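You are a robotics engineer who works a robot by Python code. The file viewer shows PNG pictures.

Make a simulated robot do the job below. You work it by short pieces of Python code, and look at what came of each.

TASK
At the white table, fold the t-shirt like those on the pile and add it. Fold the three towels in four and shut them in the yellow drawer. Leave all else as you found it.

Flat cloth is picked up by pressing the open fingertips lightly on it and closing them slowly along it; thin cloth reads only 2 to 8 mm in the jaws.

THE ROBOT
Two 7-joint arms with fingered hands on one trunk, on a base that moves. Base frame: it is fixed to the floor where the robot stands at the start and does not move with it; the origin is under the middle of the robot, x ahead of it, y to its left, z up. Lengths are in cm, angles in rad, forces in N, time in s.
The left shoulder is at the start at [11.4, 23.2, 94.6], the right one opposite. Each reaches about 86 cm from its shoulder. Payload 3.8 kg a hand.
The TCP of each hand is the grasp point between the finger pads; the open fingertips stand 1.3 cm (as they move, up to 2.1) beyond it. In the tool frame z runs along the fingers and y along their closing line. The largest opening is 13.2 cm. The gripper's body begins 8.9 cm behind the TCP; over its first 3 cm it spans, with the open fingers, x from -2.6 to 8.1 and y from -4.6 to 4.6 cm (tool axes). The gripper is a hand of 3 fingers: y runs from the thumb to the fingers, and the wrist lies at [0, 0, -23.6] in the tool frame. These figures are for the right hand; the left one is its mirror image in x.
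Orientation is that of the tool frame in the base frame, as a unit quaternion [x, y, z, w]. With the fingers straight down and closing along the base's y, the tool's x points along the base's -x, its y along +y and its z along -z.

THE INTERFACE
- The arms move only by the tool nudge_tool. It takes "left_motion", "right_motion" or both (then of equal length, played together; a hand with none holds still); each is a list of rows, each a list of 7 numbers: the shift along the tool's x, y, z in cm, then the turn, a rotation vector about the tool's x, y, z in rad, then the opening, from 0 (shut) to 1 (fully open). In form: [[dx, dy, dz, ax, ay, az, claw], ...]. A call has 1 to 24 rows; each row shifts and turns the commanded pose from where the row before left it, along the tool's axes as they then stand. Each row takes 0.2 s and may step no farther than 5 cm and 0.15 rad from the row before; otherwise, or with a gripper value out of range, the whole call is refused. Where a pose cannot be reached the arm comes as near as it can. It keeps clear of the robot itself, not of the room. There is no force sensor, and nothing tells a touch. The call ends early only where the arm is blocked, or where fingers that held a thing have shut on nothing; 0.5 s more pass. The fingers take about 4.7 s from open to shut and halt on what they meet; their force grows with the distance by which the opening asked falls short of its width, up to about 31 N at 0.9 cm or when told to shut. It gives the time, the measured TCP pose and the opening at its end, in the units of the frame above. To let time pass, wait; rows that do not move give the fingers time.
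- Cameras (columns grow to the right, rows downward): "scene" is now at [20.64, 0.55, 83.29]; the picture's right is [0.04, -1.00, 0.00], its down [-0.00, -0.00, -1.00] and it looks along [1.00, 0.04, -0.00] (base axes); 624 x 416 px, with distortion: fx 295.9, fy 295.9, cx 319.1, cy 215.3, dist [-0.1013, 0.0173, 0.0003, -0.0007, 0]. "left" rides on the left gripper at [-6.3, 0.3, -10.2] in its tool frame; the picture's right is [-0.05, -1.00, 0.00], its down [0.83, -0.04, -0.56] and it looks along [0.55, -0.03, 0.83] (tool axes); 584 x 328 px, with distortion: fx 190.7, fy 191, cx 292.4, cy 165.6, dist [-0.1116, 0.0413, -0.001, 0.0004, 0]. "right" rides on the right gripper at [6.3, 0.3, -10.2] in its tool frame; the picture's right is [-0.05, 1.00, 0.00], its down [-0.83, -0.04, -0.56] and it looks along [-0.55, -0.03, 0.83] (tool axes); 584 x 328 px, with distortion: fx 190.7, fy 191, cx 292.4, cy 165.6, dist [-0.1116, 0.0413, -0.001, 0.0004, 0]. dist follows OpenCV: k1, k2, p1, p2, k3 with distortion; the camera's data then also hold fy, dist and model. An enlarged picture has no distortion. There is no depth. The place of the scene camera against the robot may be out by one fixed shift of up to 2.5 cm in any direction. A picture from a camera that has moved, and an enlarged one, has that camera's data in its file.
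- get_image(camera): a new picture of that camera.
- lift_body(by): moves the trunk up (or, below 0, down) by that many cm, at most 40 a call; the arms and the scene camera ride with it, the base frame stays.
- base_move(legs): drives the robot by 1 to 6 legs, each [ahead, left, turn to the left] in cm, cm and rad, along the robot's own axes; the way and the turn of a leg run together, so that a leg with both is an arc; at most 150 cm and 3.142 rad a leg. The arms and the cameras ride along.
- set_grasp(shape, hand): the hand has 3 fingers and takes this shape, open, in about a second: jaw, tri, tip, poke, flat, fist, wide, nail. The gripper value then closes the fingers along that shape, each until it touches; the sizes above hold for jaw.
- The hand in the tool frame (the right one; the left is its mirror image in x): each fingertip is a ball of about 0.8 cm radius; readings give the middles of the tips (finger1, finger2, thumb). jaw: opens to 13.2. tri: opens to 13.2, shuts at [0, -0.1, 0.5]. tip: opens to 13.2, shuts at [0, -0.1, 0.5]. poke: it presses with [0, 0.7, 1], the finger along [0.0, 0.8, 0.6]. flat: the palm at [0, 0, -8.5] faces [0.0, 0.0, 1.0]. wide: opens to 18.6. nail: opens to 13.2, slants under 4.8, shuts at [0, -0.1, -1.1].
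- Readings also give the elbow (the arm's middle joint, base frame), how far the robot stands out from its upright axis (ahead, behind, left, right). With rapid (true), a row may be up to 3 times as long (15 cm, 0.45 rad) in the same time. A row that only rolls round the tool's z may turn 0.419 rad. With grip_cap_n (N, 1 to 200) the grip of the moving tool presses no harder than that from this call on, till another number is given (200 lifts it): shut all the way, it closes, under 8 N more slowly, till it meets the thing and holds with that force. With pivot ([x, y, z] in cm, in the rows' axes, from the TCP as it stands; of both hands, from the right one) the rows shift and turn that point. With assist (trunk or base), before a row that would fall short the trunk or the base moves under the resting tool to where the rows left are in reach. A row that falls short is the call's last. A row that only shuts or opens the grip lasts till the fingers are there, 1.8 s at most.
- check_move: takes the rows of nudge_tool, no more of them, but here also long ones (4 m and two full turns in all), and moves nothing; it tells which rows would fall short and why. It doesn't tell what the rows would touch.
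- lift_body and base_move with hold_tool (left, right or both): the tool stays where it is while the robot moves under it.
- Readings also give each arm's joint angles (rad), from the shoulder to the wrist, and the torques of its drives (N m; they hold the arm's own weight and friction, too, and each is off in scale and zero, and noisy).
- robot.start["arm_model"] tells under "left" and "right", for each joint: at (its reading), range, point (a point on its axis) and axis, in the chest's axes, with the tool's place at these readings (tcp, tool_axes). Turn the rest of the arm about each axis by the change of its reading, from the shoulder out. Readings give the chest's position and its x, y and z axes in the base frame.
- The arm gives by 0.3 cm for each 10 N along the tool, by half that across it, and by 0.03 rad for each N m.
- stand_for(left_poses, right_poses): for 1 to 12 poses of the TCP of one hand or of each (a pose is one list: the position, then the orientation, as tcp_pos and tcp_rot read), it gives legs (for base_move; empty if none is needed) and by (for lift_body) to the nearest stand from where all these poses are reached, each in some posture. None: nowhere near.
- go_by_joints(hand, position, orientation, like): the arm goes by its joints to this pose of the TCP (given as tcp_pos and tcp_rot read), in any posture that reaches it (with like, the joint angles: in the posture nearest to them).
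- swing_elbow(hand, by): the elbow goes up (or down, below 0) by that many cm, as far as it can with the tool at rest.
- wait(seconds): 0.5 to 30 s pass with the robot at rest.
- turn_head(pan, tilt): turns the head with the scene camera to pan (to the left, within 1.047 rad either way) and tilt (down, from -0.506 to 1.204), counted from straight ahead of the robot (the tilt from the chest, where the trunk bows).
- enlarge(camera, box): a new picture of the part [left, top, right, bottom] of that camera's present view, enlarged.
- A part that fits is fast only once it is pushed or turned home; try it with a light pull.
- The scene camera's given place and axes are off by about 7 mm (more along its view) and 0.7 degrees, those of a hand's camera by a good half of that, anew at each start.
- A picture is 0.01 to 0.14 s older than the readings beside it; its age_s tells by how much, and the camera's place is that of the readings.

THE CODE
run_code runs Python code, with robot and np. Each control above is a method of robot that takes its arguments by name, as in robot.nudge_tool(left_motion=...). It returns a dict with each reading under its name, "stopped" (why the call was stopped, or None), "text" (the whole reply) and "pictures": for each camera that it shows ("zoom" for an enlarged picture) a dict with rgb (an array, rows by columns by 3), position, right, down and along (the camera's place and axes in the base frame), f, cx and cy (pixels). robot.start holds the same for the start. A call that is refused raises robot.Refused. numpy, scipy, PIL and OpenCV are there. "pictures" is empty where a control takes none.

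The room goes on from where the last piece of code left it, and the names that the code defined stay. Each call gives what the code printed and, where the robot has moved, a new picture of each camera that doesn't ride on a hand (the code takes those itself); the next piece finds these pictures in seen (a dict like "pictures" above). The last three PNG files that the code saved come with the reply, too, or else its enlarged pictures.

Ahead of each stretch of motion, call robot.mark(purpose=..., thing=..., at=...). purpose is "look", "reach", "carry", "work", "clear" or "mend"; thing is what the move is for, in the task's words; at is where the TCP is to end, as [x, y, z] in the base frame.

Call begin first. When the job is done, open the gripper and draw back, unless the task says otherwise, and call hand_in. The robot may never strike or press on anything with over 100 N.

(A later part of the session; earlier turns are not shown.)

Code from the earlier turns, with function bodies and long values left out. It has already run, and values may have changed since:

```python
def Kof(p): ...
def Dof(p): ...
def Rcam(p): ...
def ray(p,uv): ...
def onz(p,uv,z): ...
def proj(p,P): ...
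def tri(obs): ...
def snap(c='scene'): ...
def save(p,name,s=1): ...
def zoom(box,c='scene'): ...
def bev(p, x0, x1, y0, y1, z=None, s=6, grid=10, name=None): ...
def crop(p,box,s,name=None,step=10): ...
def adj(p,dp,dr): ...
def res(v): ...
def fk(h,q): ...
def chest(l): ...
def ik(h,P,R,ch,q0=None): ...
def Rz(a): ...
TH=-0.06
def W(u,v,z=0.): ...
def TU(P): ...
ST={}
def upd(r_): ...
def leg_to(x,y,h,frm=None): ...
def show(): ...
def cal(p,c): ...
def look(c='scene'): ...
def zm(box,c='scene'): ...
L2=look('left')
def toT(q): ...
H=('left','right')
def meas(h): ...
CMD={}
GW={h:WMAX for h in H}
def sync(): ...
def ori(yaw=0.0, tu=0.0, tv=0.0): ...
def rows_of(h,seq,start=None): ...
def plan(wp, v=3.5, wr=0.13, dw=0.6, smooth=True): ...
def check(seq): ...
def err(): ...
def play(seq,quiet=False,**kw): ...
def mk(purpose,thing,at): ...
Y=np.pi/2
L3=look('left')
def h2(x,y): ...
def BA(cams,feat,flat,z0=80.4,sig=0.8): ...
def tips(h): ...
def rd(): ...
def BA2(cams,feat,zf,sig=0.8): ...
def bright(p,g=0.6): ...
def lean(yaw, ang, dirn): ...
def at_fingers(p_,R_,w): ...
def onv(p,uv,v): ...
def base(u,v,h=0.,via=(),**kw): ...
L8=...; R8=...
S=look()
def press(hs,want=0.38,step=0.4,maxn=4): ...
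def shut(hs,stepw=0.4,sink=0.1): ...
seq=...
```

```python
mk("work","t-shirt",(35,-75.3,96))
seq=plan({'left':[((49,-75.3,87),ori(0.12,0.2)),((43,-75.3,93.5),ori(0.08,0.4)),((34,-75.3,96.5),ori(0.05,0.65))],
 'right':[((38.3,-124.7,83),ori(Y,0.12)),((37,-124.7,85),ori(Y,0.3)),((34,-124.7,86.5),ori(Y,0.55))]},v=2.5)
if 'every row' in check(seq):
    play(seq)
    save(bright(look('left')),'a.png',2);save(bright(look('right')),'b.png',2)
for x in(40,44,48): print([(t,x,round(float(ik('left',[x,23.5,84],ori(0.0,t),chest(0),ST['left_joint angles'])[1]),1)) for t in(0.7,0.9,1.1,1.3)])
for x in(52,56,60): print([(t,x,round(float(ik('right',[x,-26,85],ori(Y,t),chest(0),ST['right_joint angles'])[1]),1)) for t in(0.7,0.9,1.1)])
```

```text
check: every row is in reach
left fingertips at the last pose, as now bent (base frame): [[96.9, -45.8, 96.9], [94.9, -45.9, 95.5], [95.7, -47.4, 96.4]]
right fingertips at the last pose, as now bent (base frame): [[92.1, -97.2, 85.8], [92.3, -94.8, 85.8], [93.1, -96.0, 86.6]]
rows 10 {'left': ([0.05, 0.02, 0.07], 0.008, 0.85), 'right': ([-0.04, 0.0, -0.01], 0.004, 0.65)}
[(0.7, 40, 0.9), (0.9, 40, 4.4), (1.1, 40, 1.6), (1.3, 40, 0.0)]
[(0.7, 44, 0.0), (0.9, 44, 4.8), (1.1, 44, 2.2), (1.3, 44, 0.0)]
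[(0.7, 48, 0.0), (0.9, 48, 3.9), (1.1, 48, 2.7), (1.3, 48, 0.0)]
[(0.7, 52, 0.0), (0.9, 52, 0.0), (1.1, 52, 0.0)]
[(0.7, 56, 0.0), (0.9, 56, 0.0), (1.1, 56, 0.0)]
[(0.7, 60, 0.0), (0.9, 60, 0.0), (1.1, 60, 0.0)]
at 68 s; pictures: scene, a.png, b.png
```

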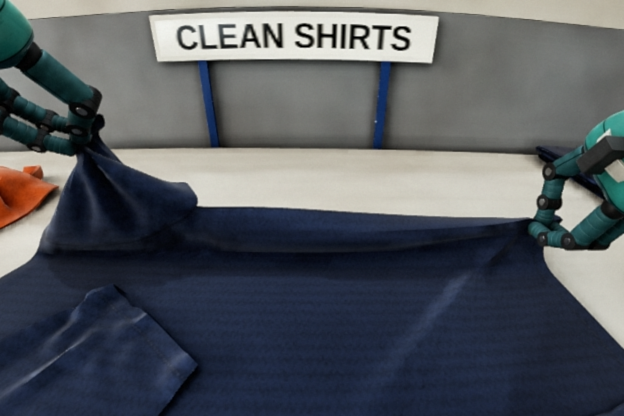

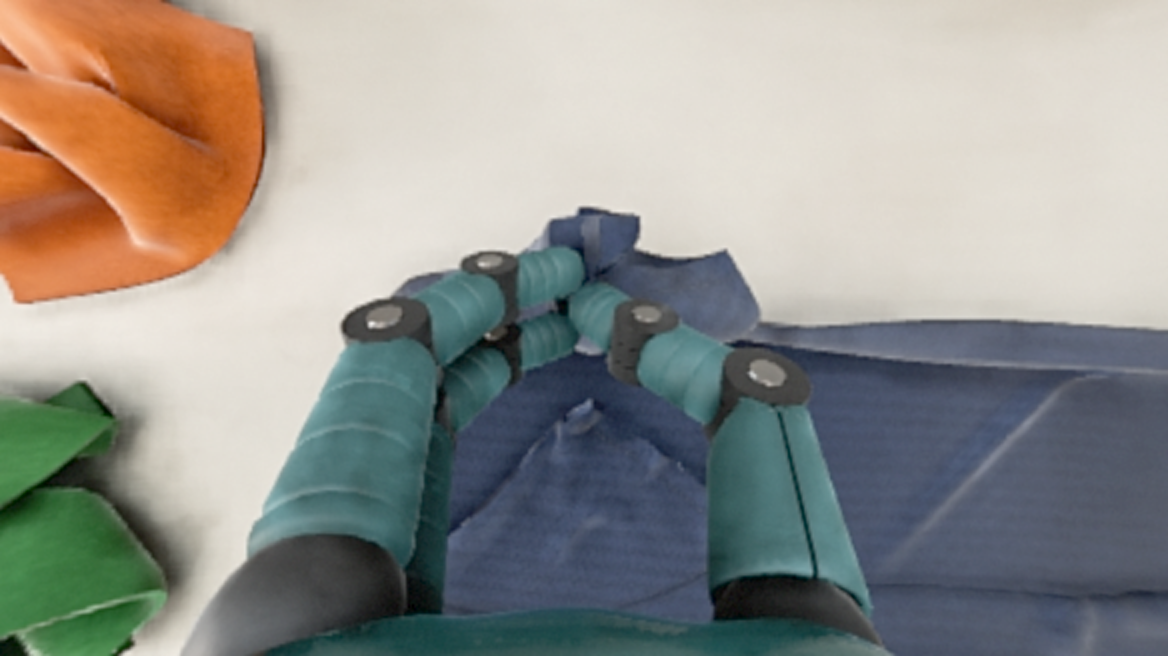

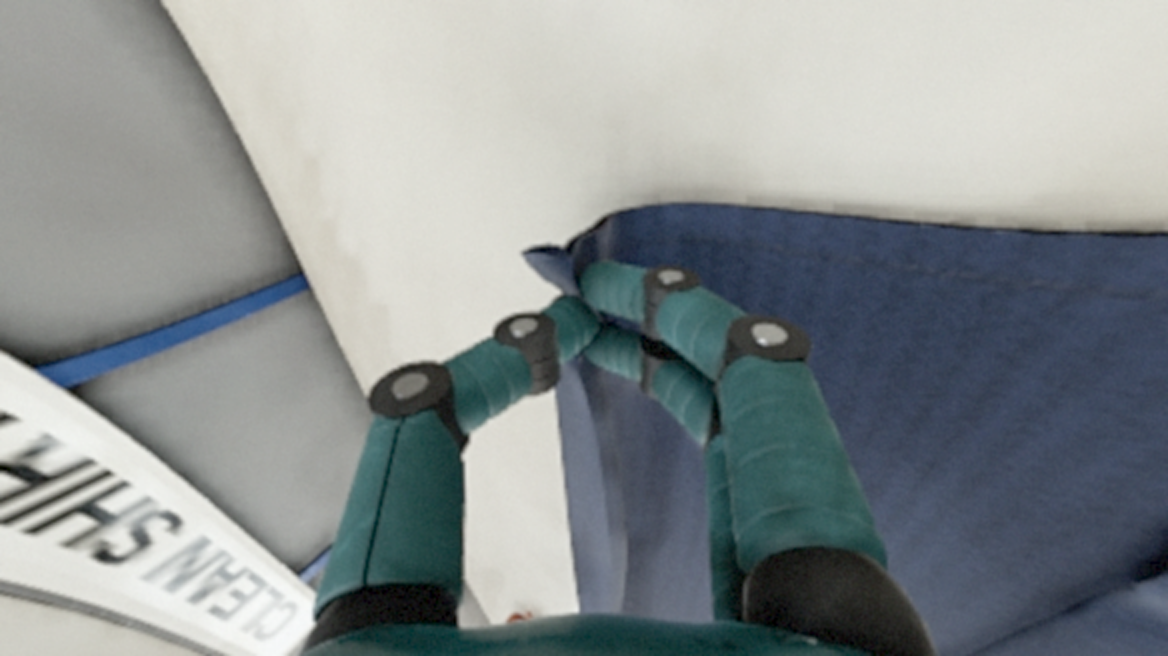

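```python
mk("work","t-shirt",(34,-75.3,96.5))
base(-31,-99,0.0,hold_tool='both');show()
S=look();save(bright(bev(S,-10,60,-140,-40,s=10,grid=5,z=81)),'c.png')
```

```text
held {'left': ([-0.11, -0.01, -0.05], 0.004, 0.85), 'right': ([-0.14, 0.06, -0.08], 0.006, 0.65)}
base [-31.45 -99.31] 0.012
left T [ 33.89 -75.31  96.45] rot [0.005, 0.947, -0.019, 0.32] w 0.85 q [1.489, 1.03, -1.403, 1.532, -2.068, 0.969, -0.501]
right T [  33.86 -124.64   86.42] rot [-0.662, 0.699, -0.198, 0.187] w 0.65 q [1.269, 0.93, -1.288, 1.361, 1.037, -0.939, -2.26]
base [28.85, -66.75, -0.048] [-31.45 -99.31   0.  ] trunk [-48.2, 0.0] clock 72.5
at 73 s; pictures: scene, c.png
```

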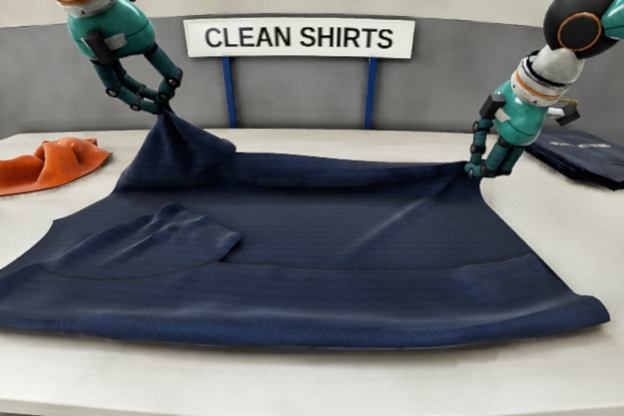

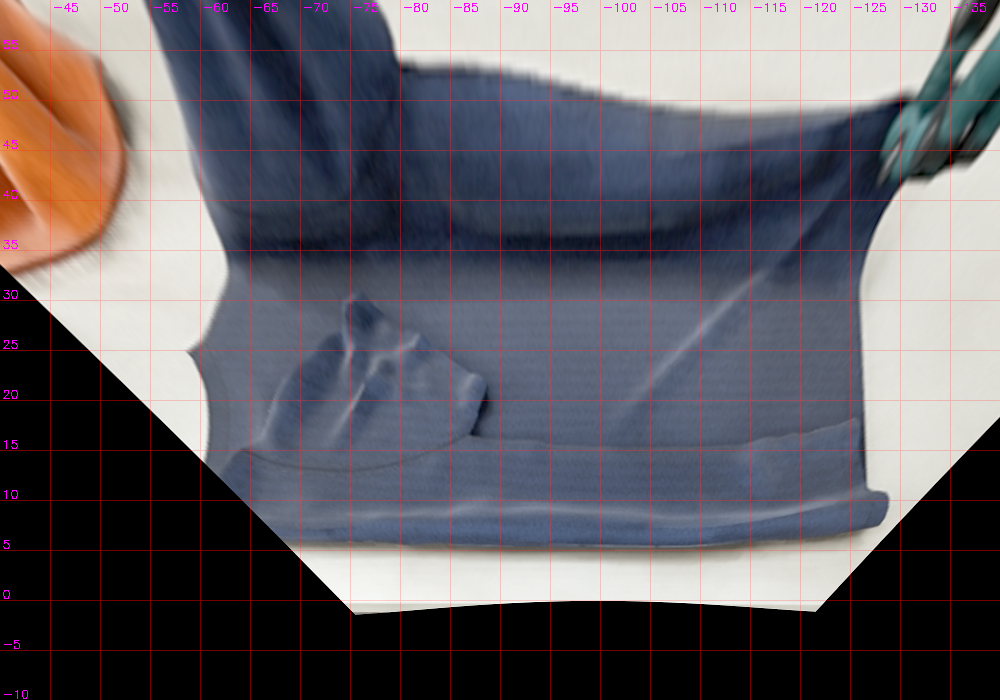

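```python
mk("work","t-shirt",(18,-75.3,84.3))
seq=plan({'left':[((26,-75.3,94),ori(0.03,0.68)),((20,-75.3,88.5),ori(0.0,0.68)),((18,-75.3,84.3),ori(0,0.68))],
 'right':[((32,-124.7,86),ori(Y,0.7)),((30.5,-124.7,85.2),ori(Y,0.85)),((29.8,-124.7,84.3),ori(Y,0.9))]},v=2.2)
if 'every row' in check(seq):
    play(seq)
    save(bright(look('left')),'a.png',2);save(bright(look('right')),'b.png',2)
    S=look();save(bright(bev(S,-10,60,-140,-40,s=10,grid=5,z=81.7)),'c.png')
```

```text
check: every row is in reach
left fingertips at the last pose, as now bent (base frame): [[80.8, -45.1, 85.0], [78.9, -45.0, 83.5], [79.6, -46.4, 84.5]]
right fingertips at the last pose, as now bent (base frame): [[88.2, -97.0, 83.7], [88.3, -94.6, 83.7], [88.9, -95.8, 84.8]]
rows 10 {'left': ([-0.03, -0.04, 0.23], 0.005, 0.85), 'right': ([-0.05, 0.02, 0.11], 0.005, 0.65)}
at 77 s; pictures: scene, a.png, b.png, c.png
```

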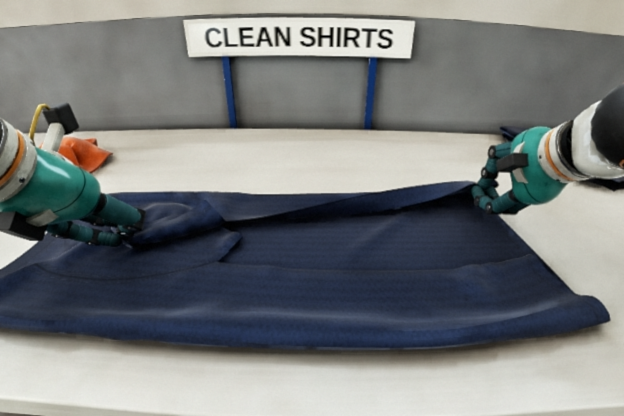

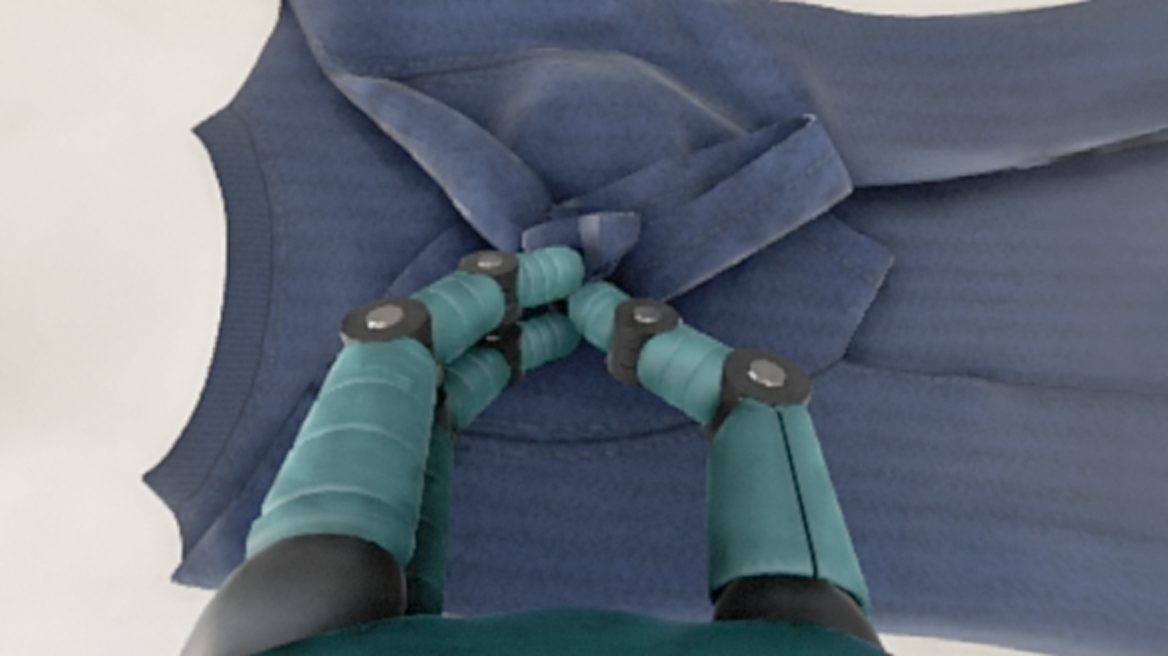

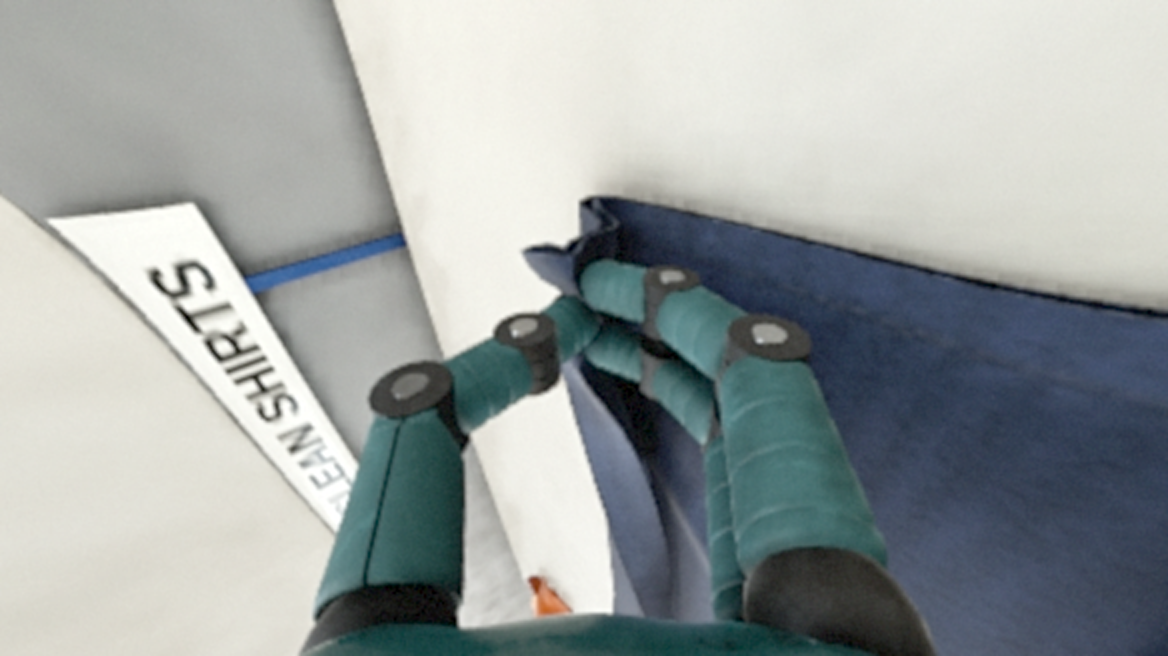

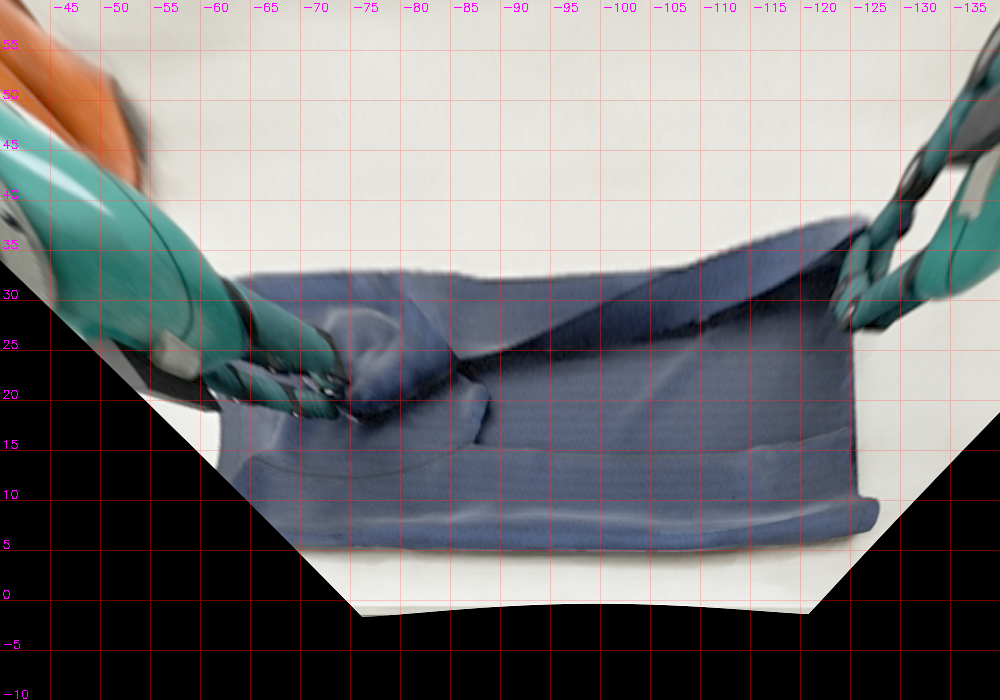

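```python
R9=look('right');L9=look('left')
for z in(80.5,81.5,82.5): print(z,onz(R9,[h2(582,203),h2(600,197),h2(615,235),h2(612,600)],z).ravel(),onz(L9,[h2(282,3),h2(820,5),h2(940,16),h2(175,580),h2(900,632),h2(192,128),h2(143,478)],z)[:,:2].ravel())
Zr=zm([240,80,340,190],'right');save(bright(Zr),'a.png',1.6)
Zs=zm([400,150,540,240]);save(bright(Zs),'b.png',1.6)
rd()
```

```text
80.5 [  34.91 -126.4    80.5    33.65 -126.88   80.5    32.76 -125.46   80.5    33.63  -85.51   80.5 ] [ 32.98 -60.28  34.84 -86.63  34.53 -92.68   6.88 -59.09   5.45 -89.6   26.44 -56.96  10.85 -57.16]
81.5 [  33.59 -126.85   81.5    32.45 -127.28   81.5    31.65 -126.     81.5    32.44  -89.93   81.5 ] [ 31.94 -61.22  33.69 -85.9   33.39 -91.57   7.48 -60.09   6.14 -88.69  25.81 -58.1   11.2  -58.29]
82.5 [  32.27 -127.3    82.5    31.26 -127.69   82.5    30.54 -126.54   82.5    31.24  -94.36   82.5 ] [ 30.9  -62.15  32.53 -85.18  32.26 -90.47   8.08 -61.1    6.83 -87.78  25.18 -59.24  11.54 -59.42]
  left dz 0.23 w 0.85 tips [ 0.72  0.27  0.66  0.27 -0.57  0.01] tq [12.43, 7.24, 6.05, 1.33, -0.48, 0.22, 0.01]
  right dz 0.11 w 0.65 tips [ 0.75  0.27  0.66  0.3  -0.38  0.08] tq [14.61, 8.1, 6.23, 1.31, -0.5, -0.01, -0.04]
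at 77 s; pictures: a.png, b.png
```

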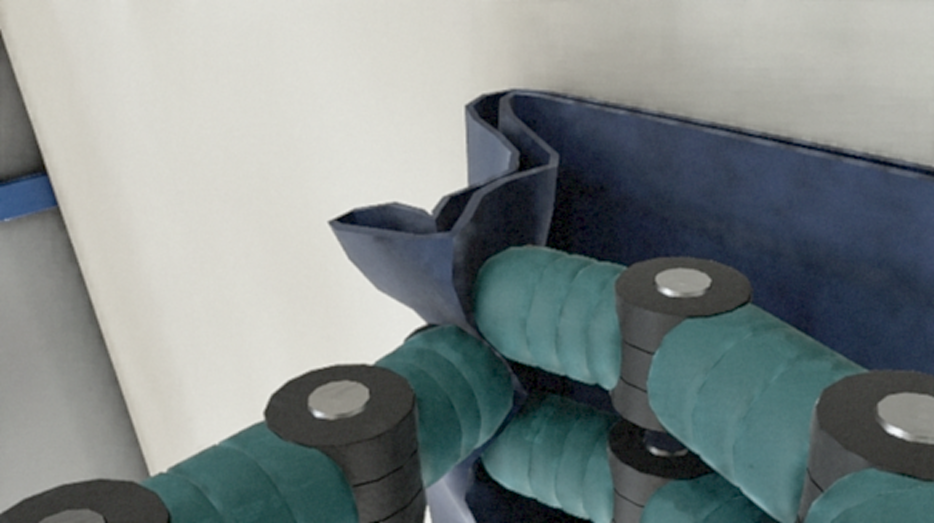

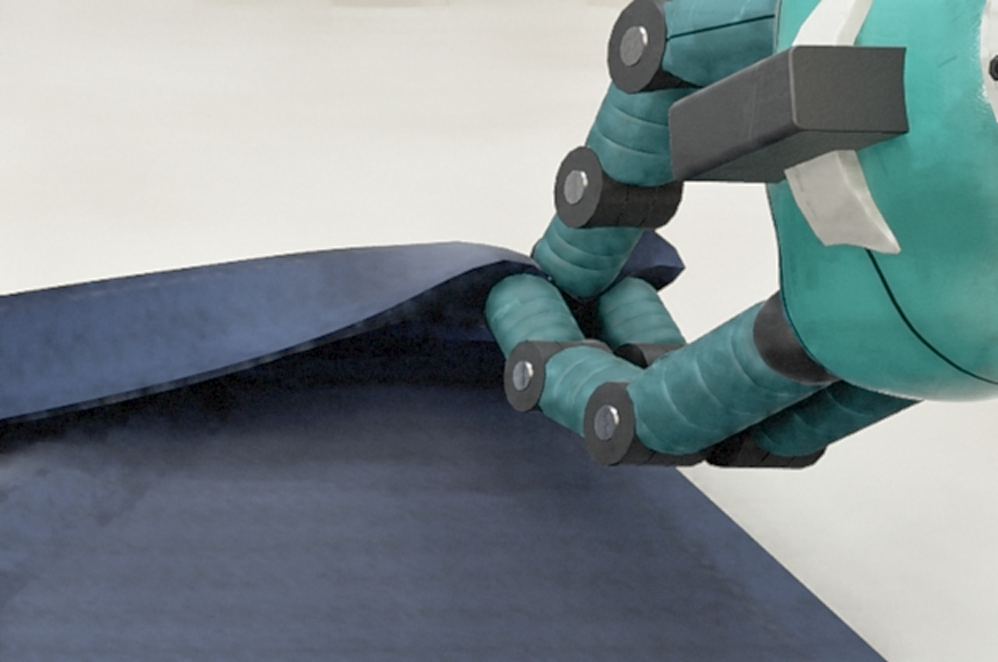

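```python
mk("work","t-shirt",(27.2,-124.7,84.1))
play(plan({'left':[((18,-75.3,84.5),)],'right':[((27.2,-124.9,84.2),ori(Y,0.9))]},v=1.2))
mk("clear","t-shirt",(14,-75.3,92))
seq=plan({'left':[((17.7,-75.3,84.7),None,3.0),((15,-75.3,85.5),ori(0,0.55),4.5),((14,-74,93),ori(0,0.25),4.5)],
 'right':[((26.5,-124.9,84.6),ori(Y,0.7),2.2),((22.5,-124.9,83.6),ori(Y,0.25),2.6),((19,-124.9,93),ori(Y,0.0),4)]},v=[1.2,1.5,3.5],smooth=False)
if 'every row' in check(seq):
    play(seq)
    L9=look('left');R9=look('right');save(bright(L9),'a.png',2);save(bright(R9),'b.png',2)
    S=look();save(bright(bev(S,-10,60,-140,-40,s=10,grid=5,z=81.7)),'c.png')
```

```text
rows 3 {'left': ([-0.03, -0.03, 0.17], 0.005, 0.85), 'right': ([-0.01, -0.0, 0.14], 0.002, 0.65)}
check: every row is in reach
left fingertips at the last pose, as now bent (base frame): [[77.0, -43.6, 93.2], [74.6, -43.4, 92.6], [75.7, -44.8, 93.2]]
right fingertips at the last pose, as now bent (base frame): [[76.9, -96.5, 92.9], [77.1, -94.1, 92.9], [78.1, -95.4, 93.1]]
rows 12 {'left': ([-0.06, -0.04, 0.16], 0.003, 4.37), 'right': ([-0.06, 0.02, 0.16], 0.003, 4.0)}
at 81 s; pictures: scene, a.png, b.png, c.png
```

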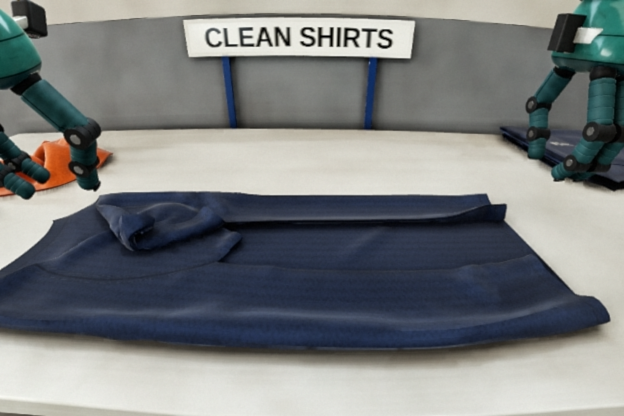

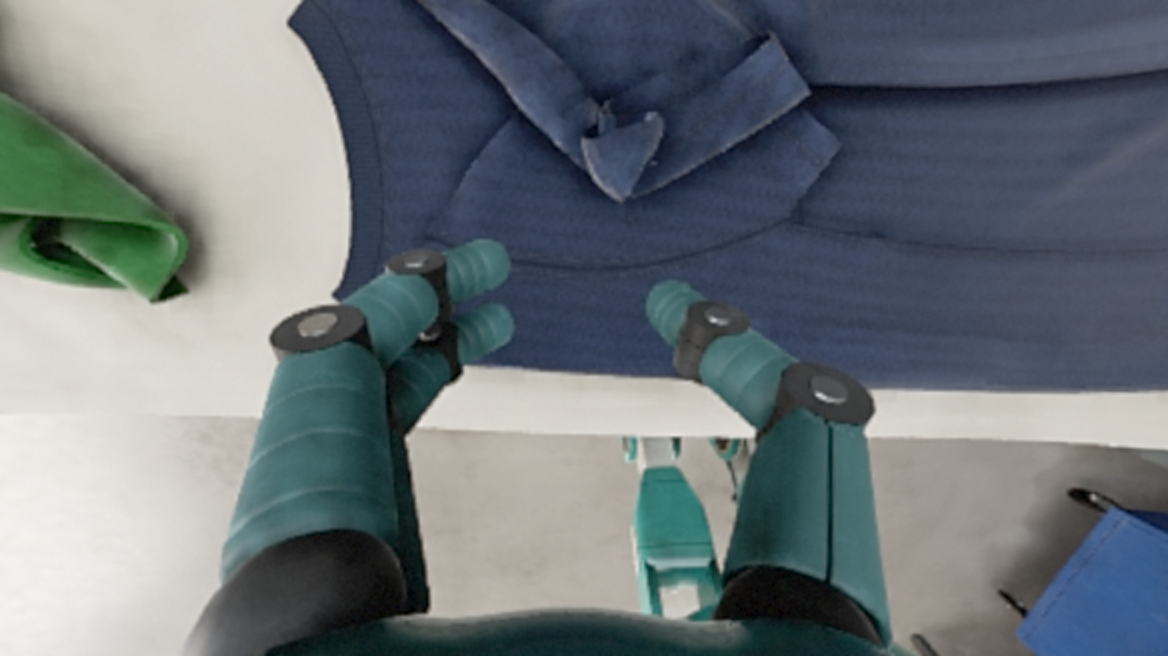

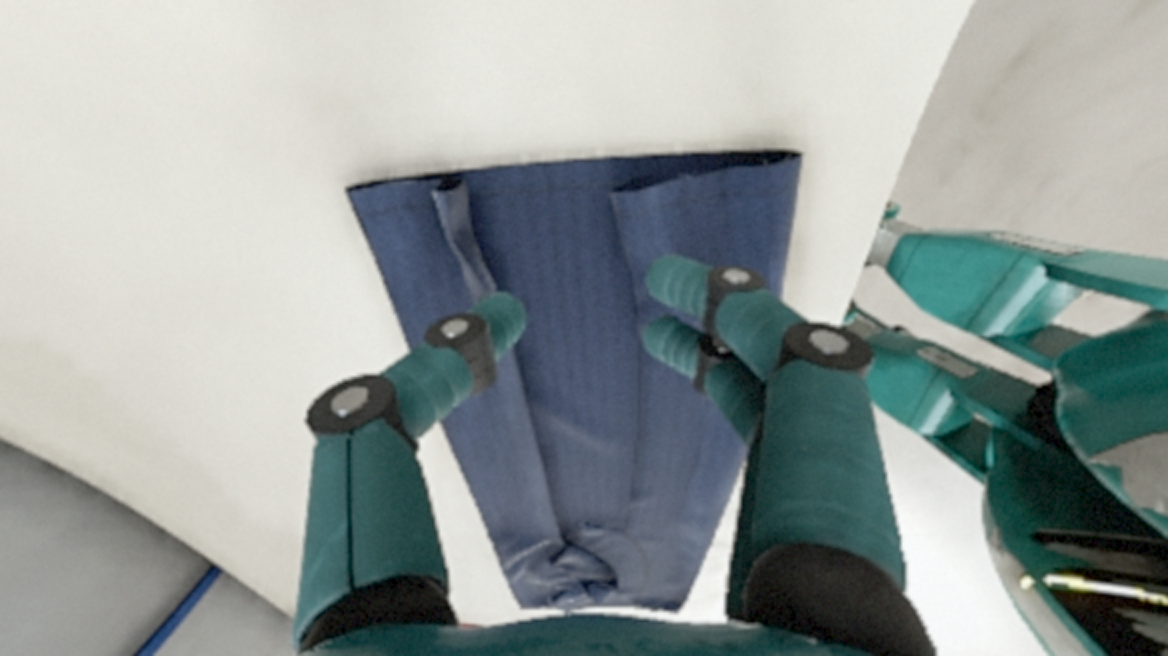

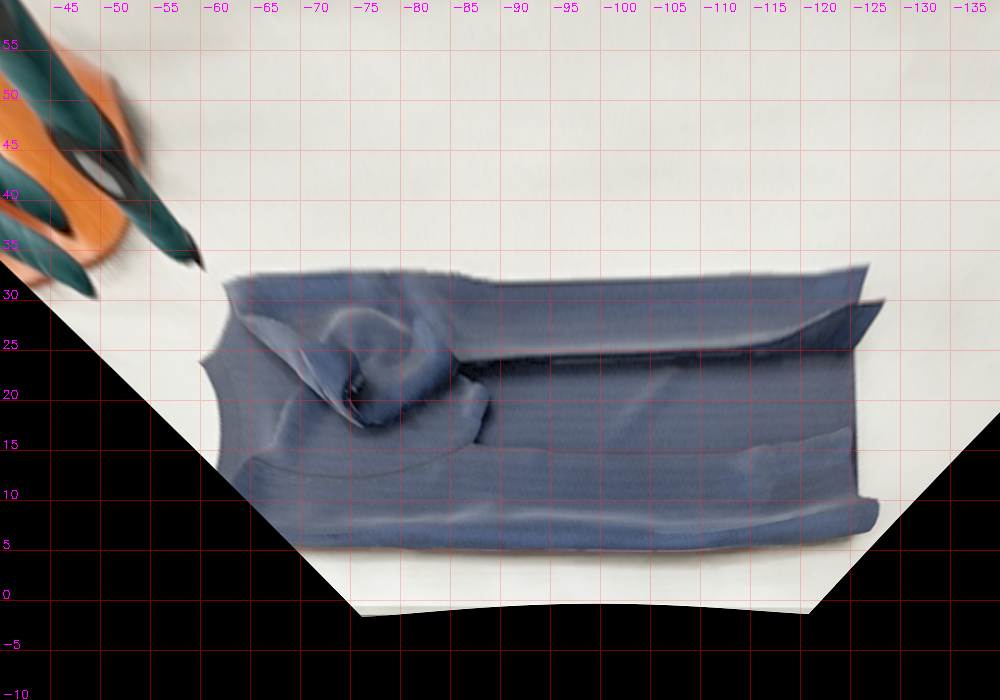

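```python
Zb=zm([80,170,260,290]);save(bright(Zb),'a.png',2)
Zl=zm([200,0,440,135],'left');save(bright(Zl),'b.png',2)
Zs=zm([440,170,620,340]);save(bright(Zs),'c.png',1.5)
```

```text
at 81 s; pictures: a.png, b.png, c.png
```

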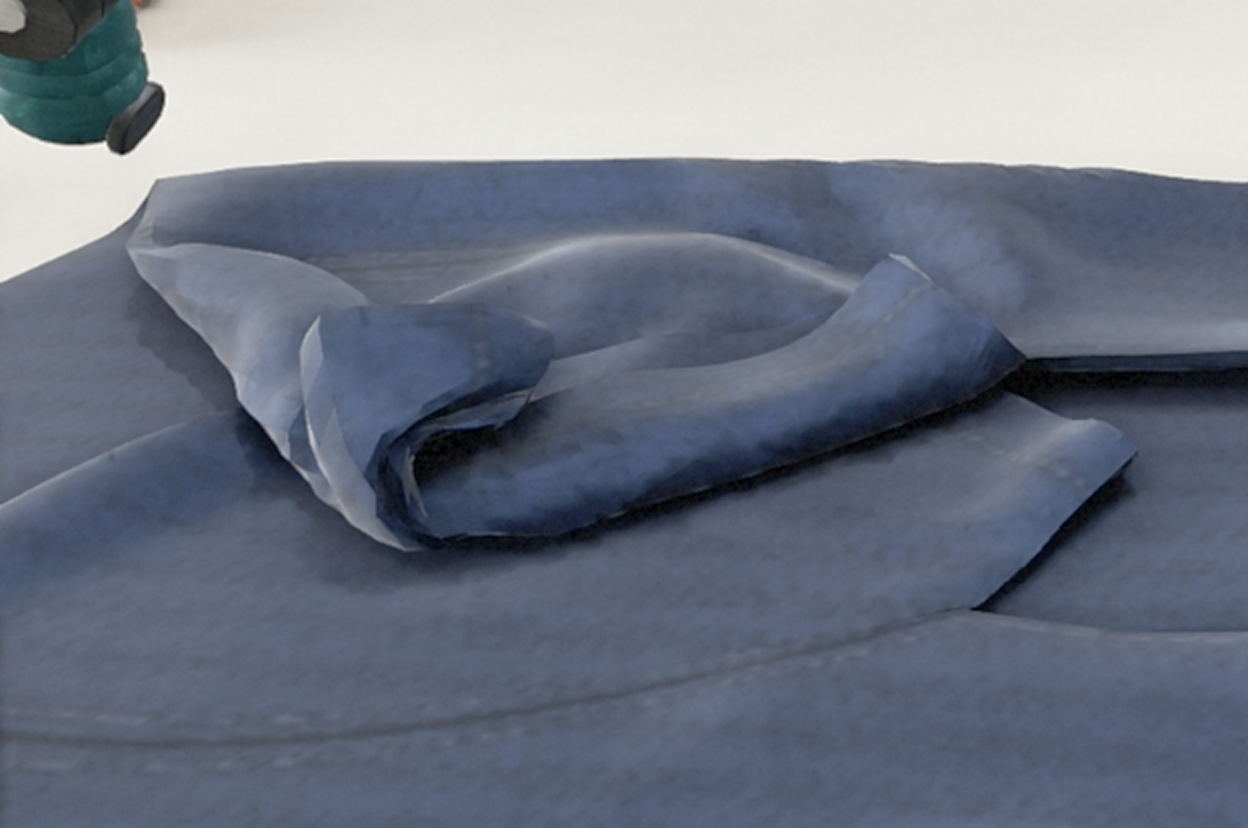

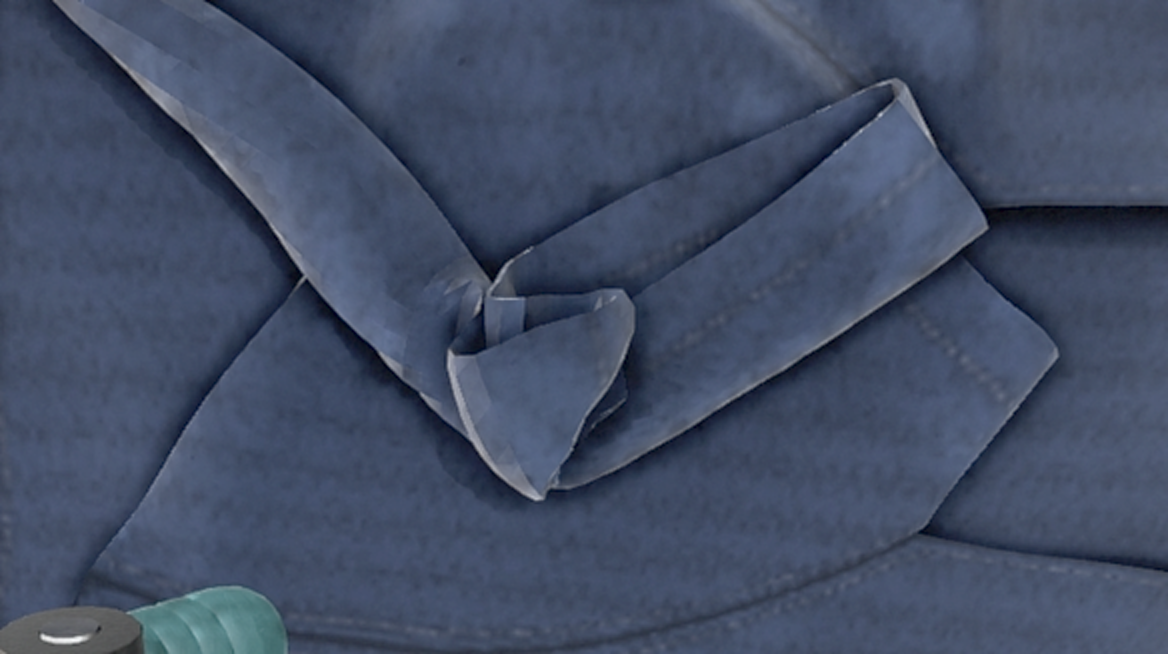

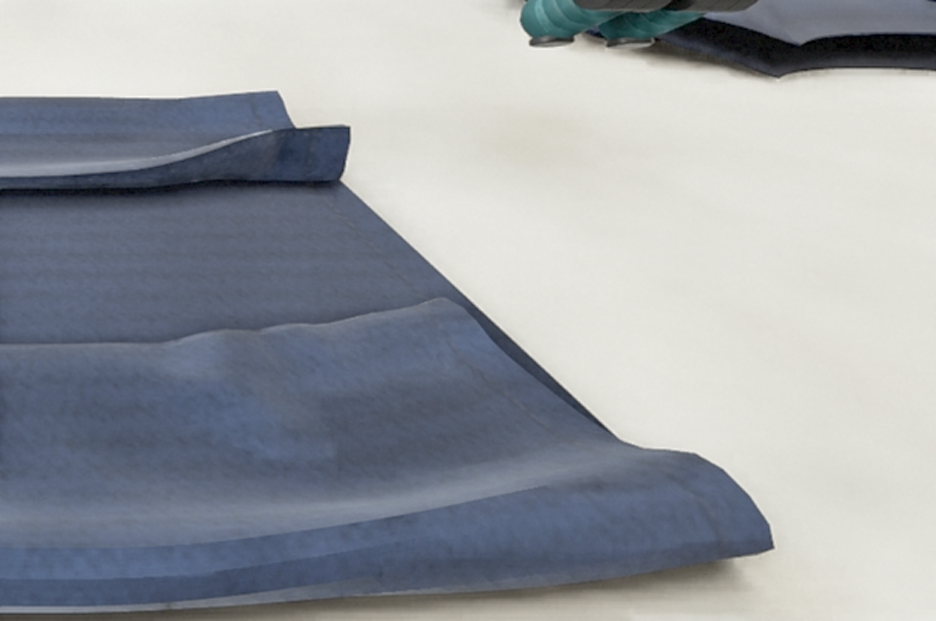

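```python
for n,a,b_ in [('tip',(551,340),(630,297)),('apex',(415,550),(542,498)),('cuffc',(893,255),(895,80)),('pit',(1027,360),(988,225)),('tc',(320,315),(449,350)),('nearcuff',(1137,453),(1057,352)),('nearpit',(975,608),(922,531)),('shoulder',(130,245),(50,0)),('join',(238,410),(305,280))]:
    print(n,tri([(Zb,np.array(a)/2),(Zl,np.array(b_)/2)]))
print('flap',tri([(Zs,np.array((350,126))/1.5),(R9,h2(433,192))]),tri([(Zs,np.array((277,92))/1.5),(R9,h2(347,189))]),tri([(Zs,np.array((773,548))/1.5),(R9,h2(801,152))]))
print(onz(Zl,np.array([(480,270),(380,130),(250,30),(530,250),(700,160),(560,30)])/2,83))
```

```text
tip (array([ 21.62, -77.61,  83.48]), [0.13514826739972602, 0.13514826739972716])
apex (array([ 17.48, -76.35,  81.37]), [0.033866660456781765, 0.03386666045679132])
cuffc (array([ 25.95, -82.81,  83.02]), [0.11775064788734825, 0.1177506478873417])
pit (array([ 23.83, -86.12,  81.7 ]), [0.12393636797819425, 0.12393636797820624])
tc (array([ 20.43, -73.87,  84.6 ]), [0.12951882452532726, 0.129518824525324])
nearcuff (array([ 21.4 , -88.92,  81.03]), [0.110373514599277, 0.11037351459929048])
nearpit (array([ 17.02, -86.8 ,  80.57]), [0.05499371252009784, 0.05499371252009457])
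shoulder (array([ 26.81, -65.19,  82.48]), [0.0067605734091292485, 0.0067605734091286595])
join (array([ 22.13, -70.2 ,  81.29]), [0.05149006625095123, 0.05149006625095778])
flap (array([  27.13, -126.68,   83.11]), [0.09435276028543316, 0.09435276028543146]) (array([  32.92, -126.87,   81.7 ]), [0.2208654888358025, 0.22086548883580603]) (array([   6.98, -127.53,   81.37]), [0.13780042846360846, 0.13780042846361412])
[[ 22.19 -74.39  83.  ]
 [ 24.69 -72.13  83.  ]
 [ 26.28 -69.43  83.  ]
 [ 22.63 -75.48  83.  ]
 [ 24.46 -79.01  83.  ]
 [ 26.57 -75.81  83.  ]]
at 81 s; pictures: none, as the robot has not moved
```

```python
def at_thumb(p_,R_,w): return np.array(p_,float)-R_@np.array([0,-(w/2+0.85),0.42])
RLs=ori(-Y,-0.28);RRs=ori(Y,-0.25)
mk("work","t-shirt",(9,-76,84))
seq=plan({'left':[(at_fingers((24.8,-75.8,87.5),RLs,6),RLs,6),(at_fingers((24.6,-75.8,83.0),RLs,6),),(at_fingers((18,-76,82.85),RLs,6),),(at_fingers((13,-76,82.4),RLs,6),),((11,-75,91),ori(-Y,-0.1),6)],
 'right':[(at_thumb((29.6,-124.6,87),RRs,6),RRs,6),(at_thumb((29.2,-124.6,82.6),RRs,6),),(at_thumb((25.5,-124.6,81.9),RRs,6),),(at_thumb((22.5,-124.6,81.7),RRs,6),),((19,-124.6,91),ori(Y,0),4)]},v=[3.5,2,1.4,1.4,3.5],smooth=False)
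if 'every row' in check(seq):
    play(seq)
    Zb=zm([60,170,260,303]);save(bright(Zb),'a.png',2)
    R9=look('right');save(bright(R9),'b.png',2)
    S=look();save(bright(bev(S,-10,60,-140,-40,s=10,grid=5,z=81.7)),'c.png')
print('box',tri([(L2,h2(1145,378)),(L3,h2(480,605))]))
```

```text
check: every row is in reach
left fingertips at the last pose, as now bent (base frame): [[75.5, -46.4, 90.2], [75.6, -44.0, 90.2], [69.5, -44.8, 91.1]]
right fingertips at the last pose, as now bent (base frame): [[74.8, -96.1, 90.6], [75.0, -93.7, 90.6], [80.6, -95.2, 90.7]]
rows 27 {'left': ([-0.07, -0.01, 0.14], 0.002, 5.96), 'right': ([-0.03, -0.06, 0.13], 0.003, 3.83)}
box (array([ -27.19, -227.66,   47.02]), [1.0579513054959973, 1.0579513054959995])
at 88 s; pictures: scene, a.png, b.png, c.png
```

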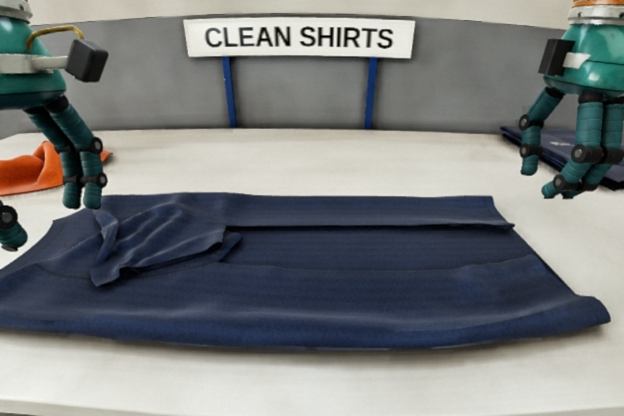

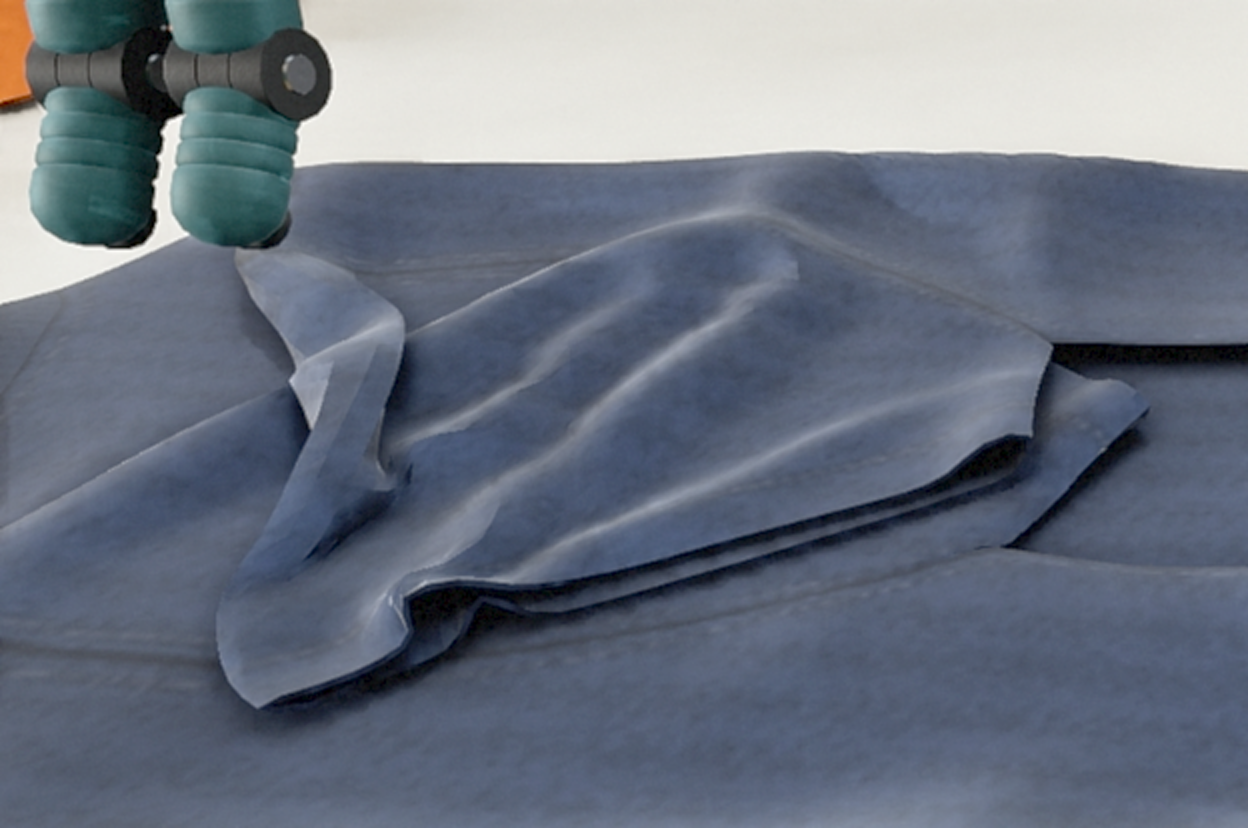

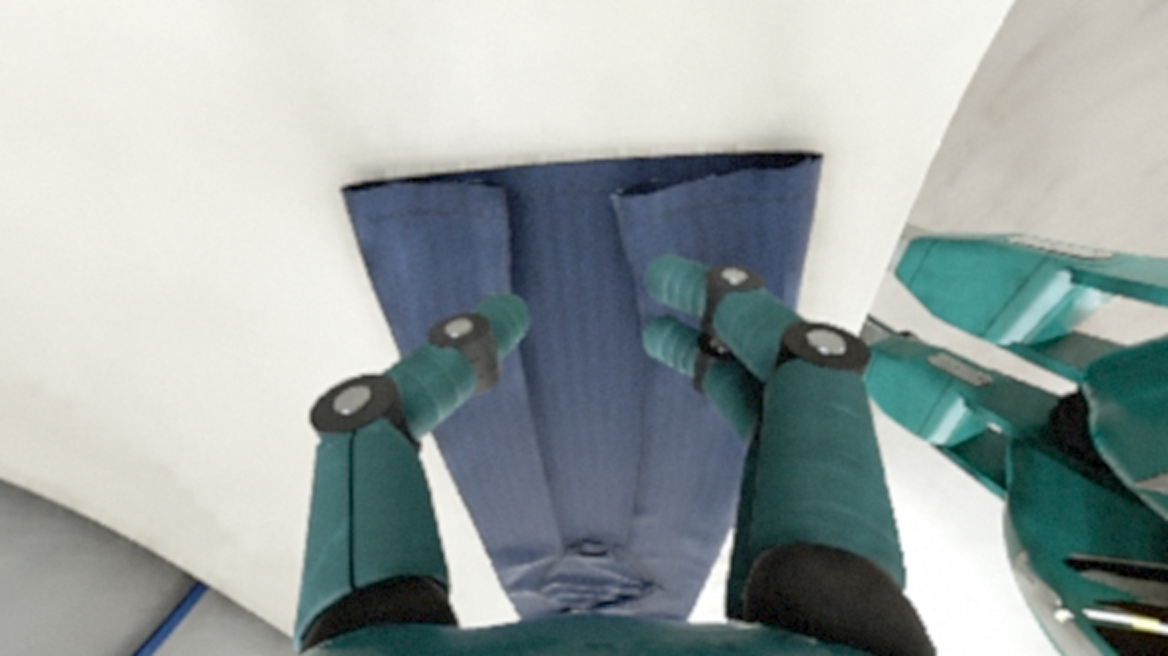

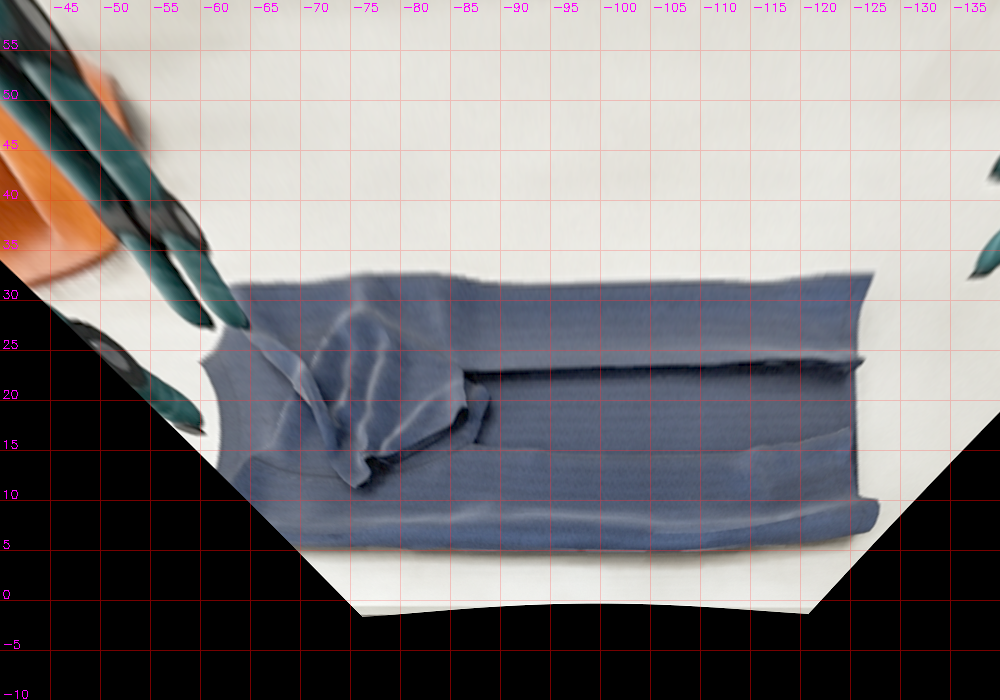

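```python
def rel(B,p_,R_):
    Rb=Rz(-B[2]);return Rb@(np.array(p_,float)-[B[0],B[1],0]),Rb@R_
def reach(h,B,p_,R_,l=0,q0=None):
    P,Rr=rel(B,p_,R_);q,e=ik(h,P,Rr,chest(l),ST[h+'_joint angles'] if q0 is None else q0)
    wr=P-23.6*Rr[:,2]
    return f'{h[0]} e={e:.1f} tcp={P[:2].round(0)} wrist={wr.round(0)} q7={q[6]:.1f}'
for B in [(-24,-95,-.7),(-24,-100,-.6),(-25,-103,-.5)]:
    print(B,reach('left',B,(30.2,-124.3,81.5),ori(0)),reach('right',B,(9.8,-124.3,81.5),ori(0)))
for B in [(-26,-28,-.7),(-27,-33,-.6),(-28,-38,-.5),(-30,-40,-.4)]:
    for t in(.4,.7):print(B,t,reach('left',B,(30.2,-63,85),ori(0,0,-t)),reach('right',B,(9.8,-63,85),ori(0,0,-t)))
```

```text
(-24, -95, -0.7) l e=0.0 tcp=[60. 13.] wrist=[ 60.  13. 105.] q7=-0.3 r e=0.0 tcp=[45. -1.] wrist=[ 45.  -1. 105.] q7=-1.0
(-24, -100, -0.6) l e=0.0 tcp=[58. 11.] wrist=[ 58.  11. 105.] q7=-0.3 r e=0.0 tcp=[42. -1.] wrist=[ 42.  -1. 105.] q7=-0.8
(-25, -103, -0.5) l e=0.0 tcp=[59.  8.] wrist=[ 59.   8. 105.] q7=-0.4 r e=0.0 tcp=[41. -2.] wrist=[ 41.  -2. 105.] q7=-0.7
(-26, -28, -0.7) 0.4 l e=0.0 tcp=[66.  9.] wrist=[ 60.  16. 107.] q7=-0.4 r e=0.0 tcp=[50. -4.] wrist=[ 44.   3. 107.] q7=-0.9
(-26, -28, -0.7) 0.7 l e=0.0 tcp=[66.  9.] wrist=[ 56.  21. 103.] q7=-0.4 r e=0.0 tcp=[50. -4.] wrist=[ 40.   8. 103.] q7=-0.8
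(-27, -33, -0.6) 0.4 l e=0.0 tcp=[64.  8.] wrist=[ 59.  15. 107.] q7=-0.4 r e=0.0 tcp=[47. -4.] wrist=[ 42.   4. 107.] q7=-0.8
(-27, -33, -0.6) 0.7 l e=0.0 tcp=[64.  8.] wrist=[ 56.  20. 103.] q7=-0.5 r e=0.0 tcp=[47. -4.] wrist=[ 39.   9. 103.] q7=-0.7
(-28, -38, -0.5) 0.4 l e=0.0 tcp=[63.  6.] wrist=[ 59.  14. 107.] q7=-0.5 r e=0.0 tcp=[45. -4.] wrist=[ 41.   4. 107.] q7=-0.6
(-28, -38, -0.5) 0.7 l e=0.0 tcp=[63.  6.] wrist=[ 56.  19. 103.] q7=-0.6 r e=0.0 tcp=[45. -4.] wrist=[ 38.  10. 103.] q7=-0.6
(-30, -40, -0.4) 0.4 l e=0.0 tcp=[64.  2.] wrist=[ 61.  11. 107.] q7=-0.7 r e=0.0 tcp=[46. -6.] wrist=[ 42.   3. 107.] q7=-0.6
(-30, -40, -0.4) 0.7 l e=0.0 tcp=[64.  2.] wrist=[ 58.  16. 103.] q7=-0.9 r e=0.0 tcp=[46. -6.] wrist=[ 40.   8. 103.] q7=-0.5
at 88 s; pictures: none, as the robot has not moved
```

```python
mk("reach","t-shirt",(30.2,-124.3,88))
base(-24.5,-100,-0.6)
seq=plan({'left':[((30.2,-124,88),ori(0),3.2)],'right':[((9.8,-124,88),ori(0),3.2)]},wr=0.145)
if 'every row' in check(seq):
    play(seq)
    L9=look('left');R9=look('right');save(bright(L9),'a.png',2);save(bright(R9),'b.png',2)
show()
```

```text
base [ -24.68 -100.27] -0.612
check: every row is in reach
left fingertips at the last pose, as now bent (base frame): [[90.3, -91.4, 87.6], [87.9, -91.3, 87.6], [88.7, -99.0, 87.7]]
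right fingertips at the last pose, as now bent (base frame): [[67.5, -91.1, 87.7], [69.9, -91.2, 87.7], [68.4, -96.8, 87.8]]
rows 16 {'left': ([-0.0, -0.11, 0.19], 0.003, 3.23), 'right': ([0.01, -0.11, 0.22], 0.002, 3.34)}
left T [  30.2  -124.11   88.19] rot [0.03, 1.0, -0.001, 0.001] w 3.23 q [1.571, 0.545, -1.48, 0.946, -1.473, 1.358, -0.253]
right T [   9.81 -124.11   88.22] rot [0.031, 1.0, 0.0, 0.0] w 3.34 q [1.442, 0.52, -1.283, 1.637, 1.396, -1.52, -0.784]
base [35.57, -68.12, -0.672] [ -24.66 -100.28    0.  ] trunk [-48.2, 0.0] clock 94.1
at 94 s; pictures: scene, a.png, b.png
```

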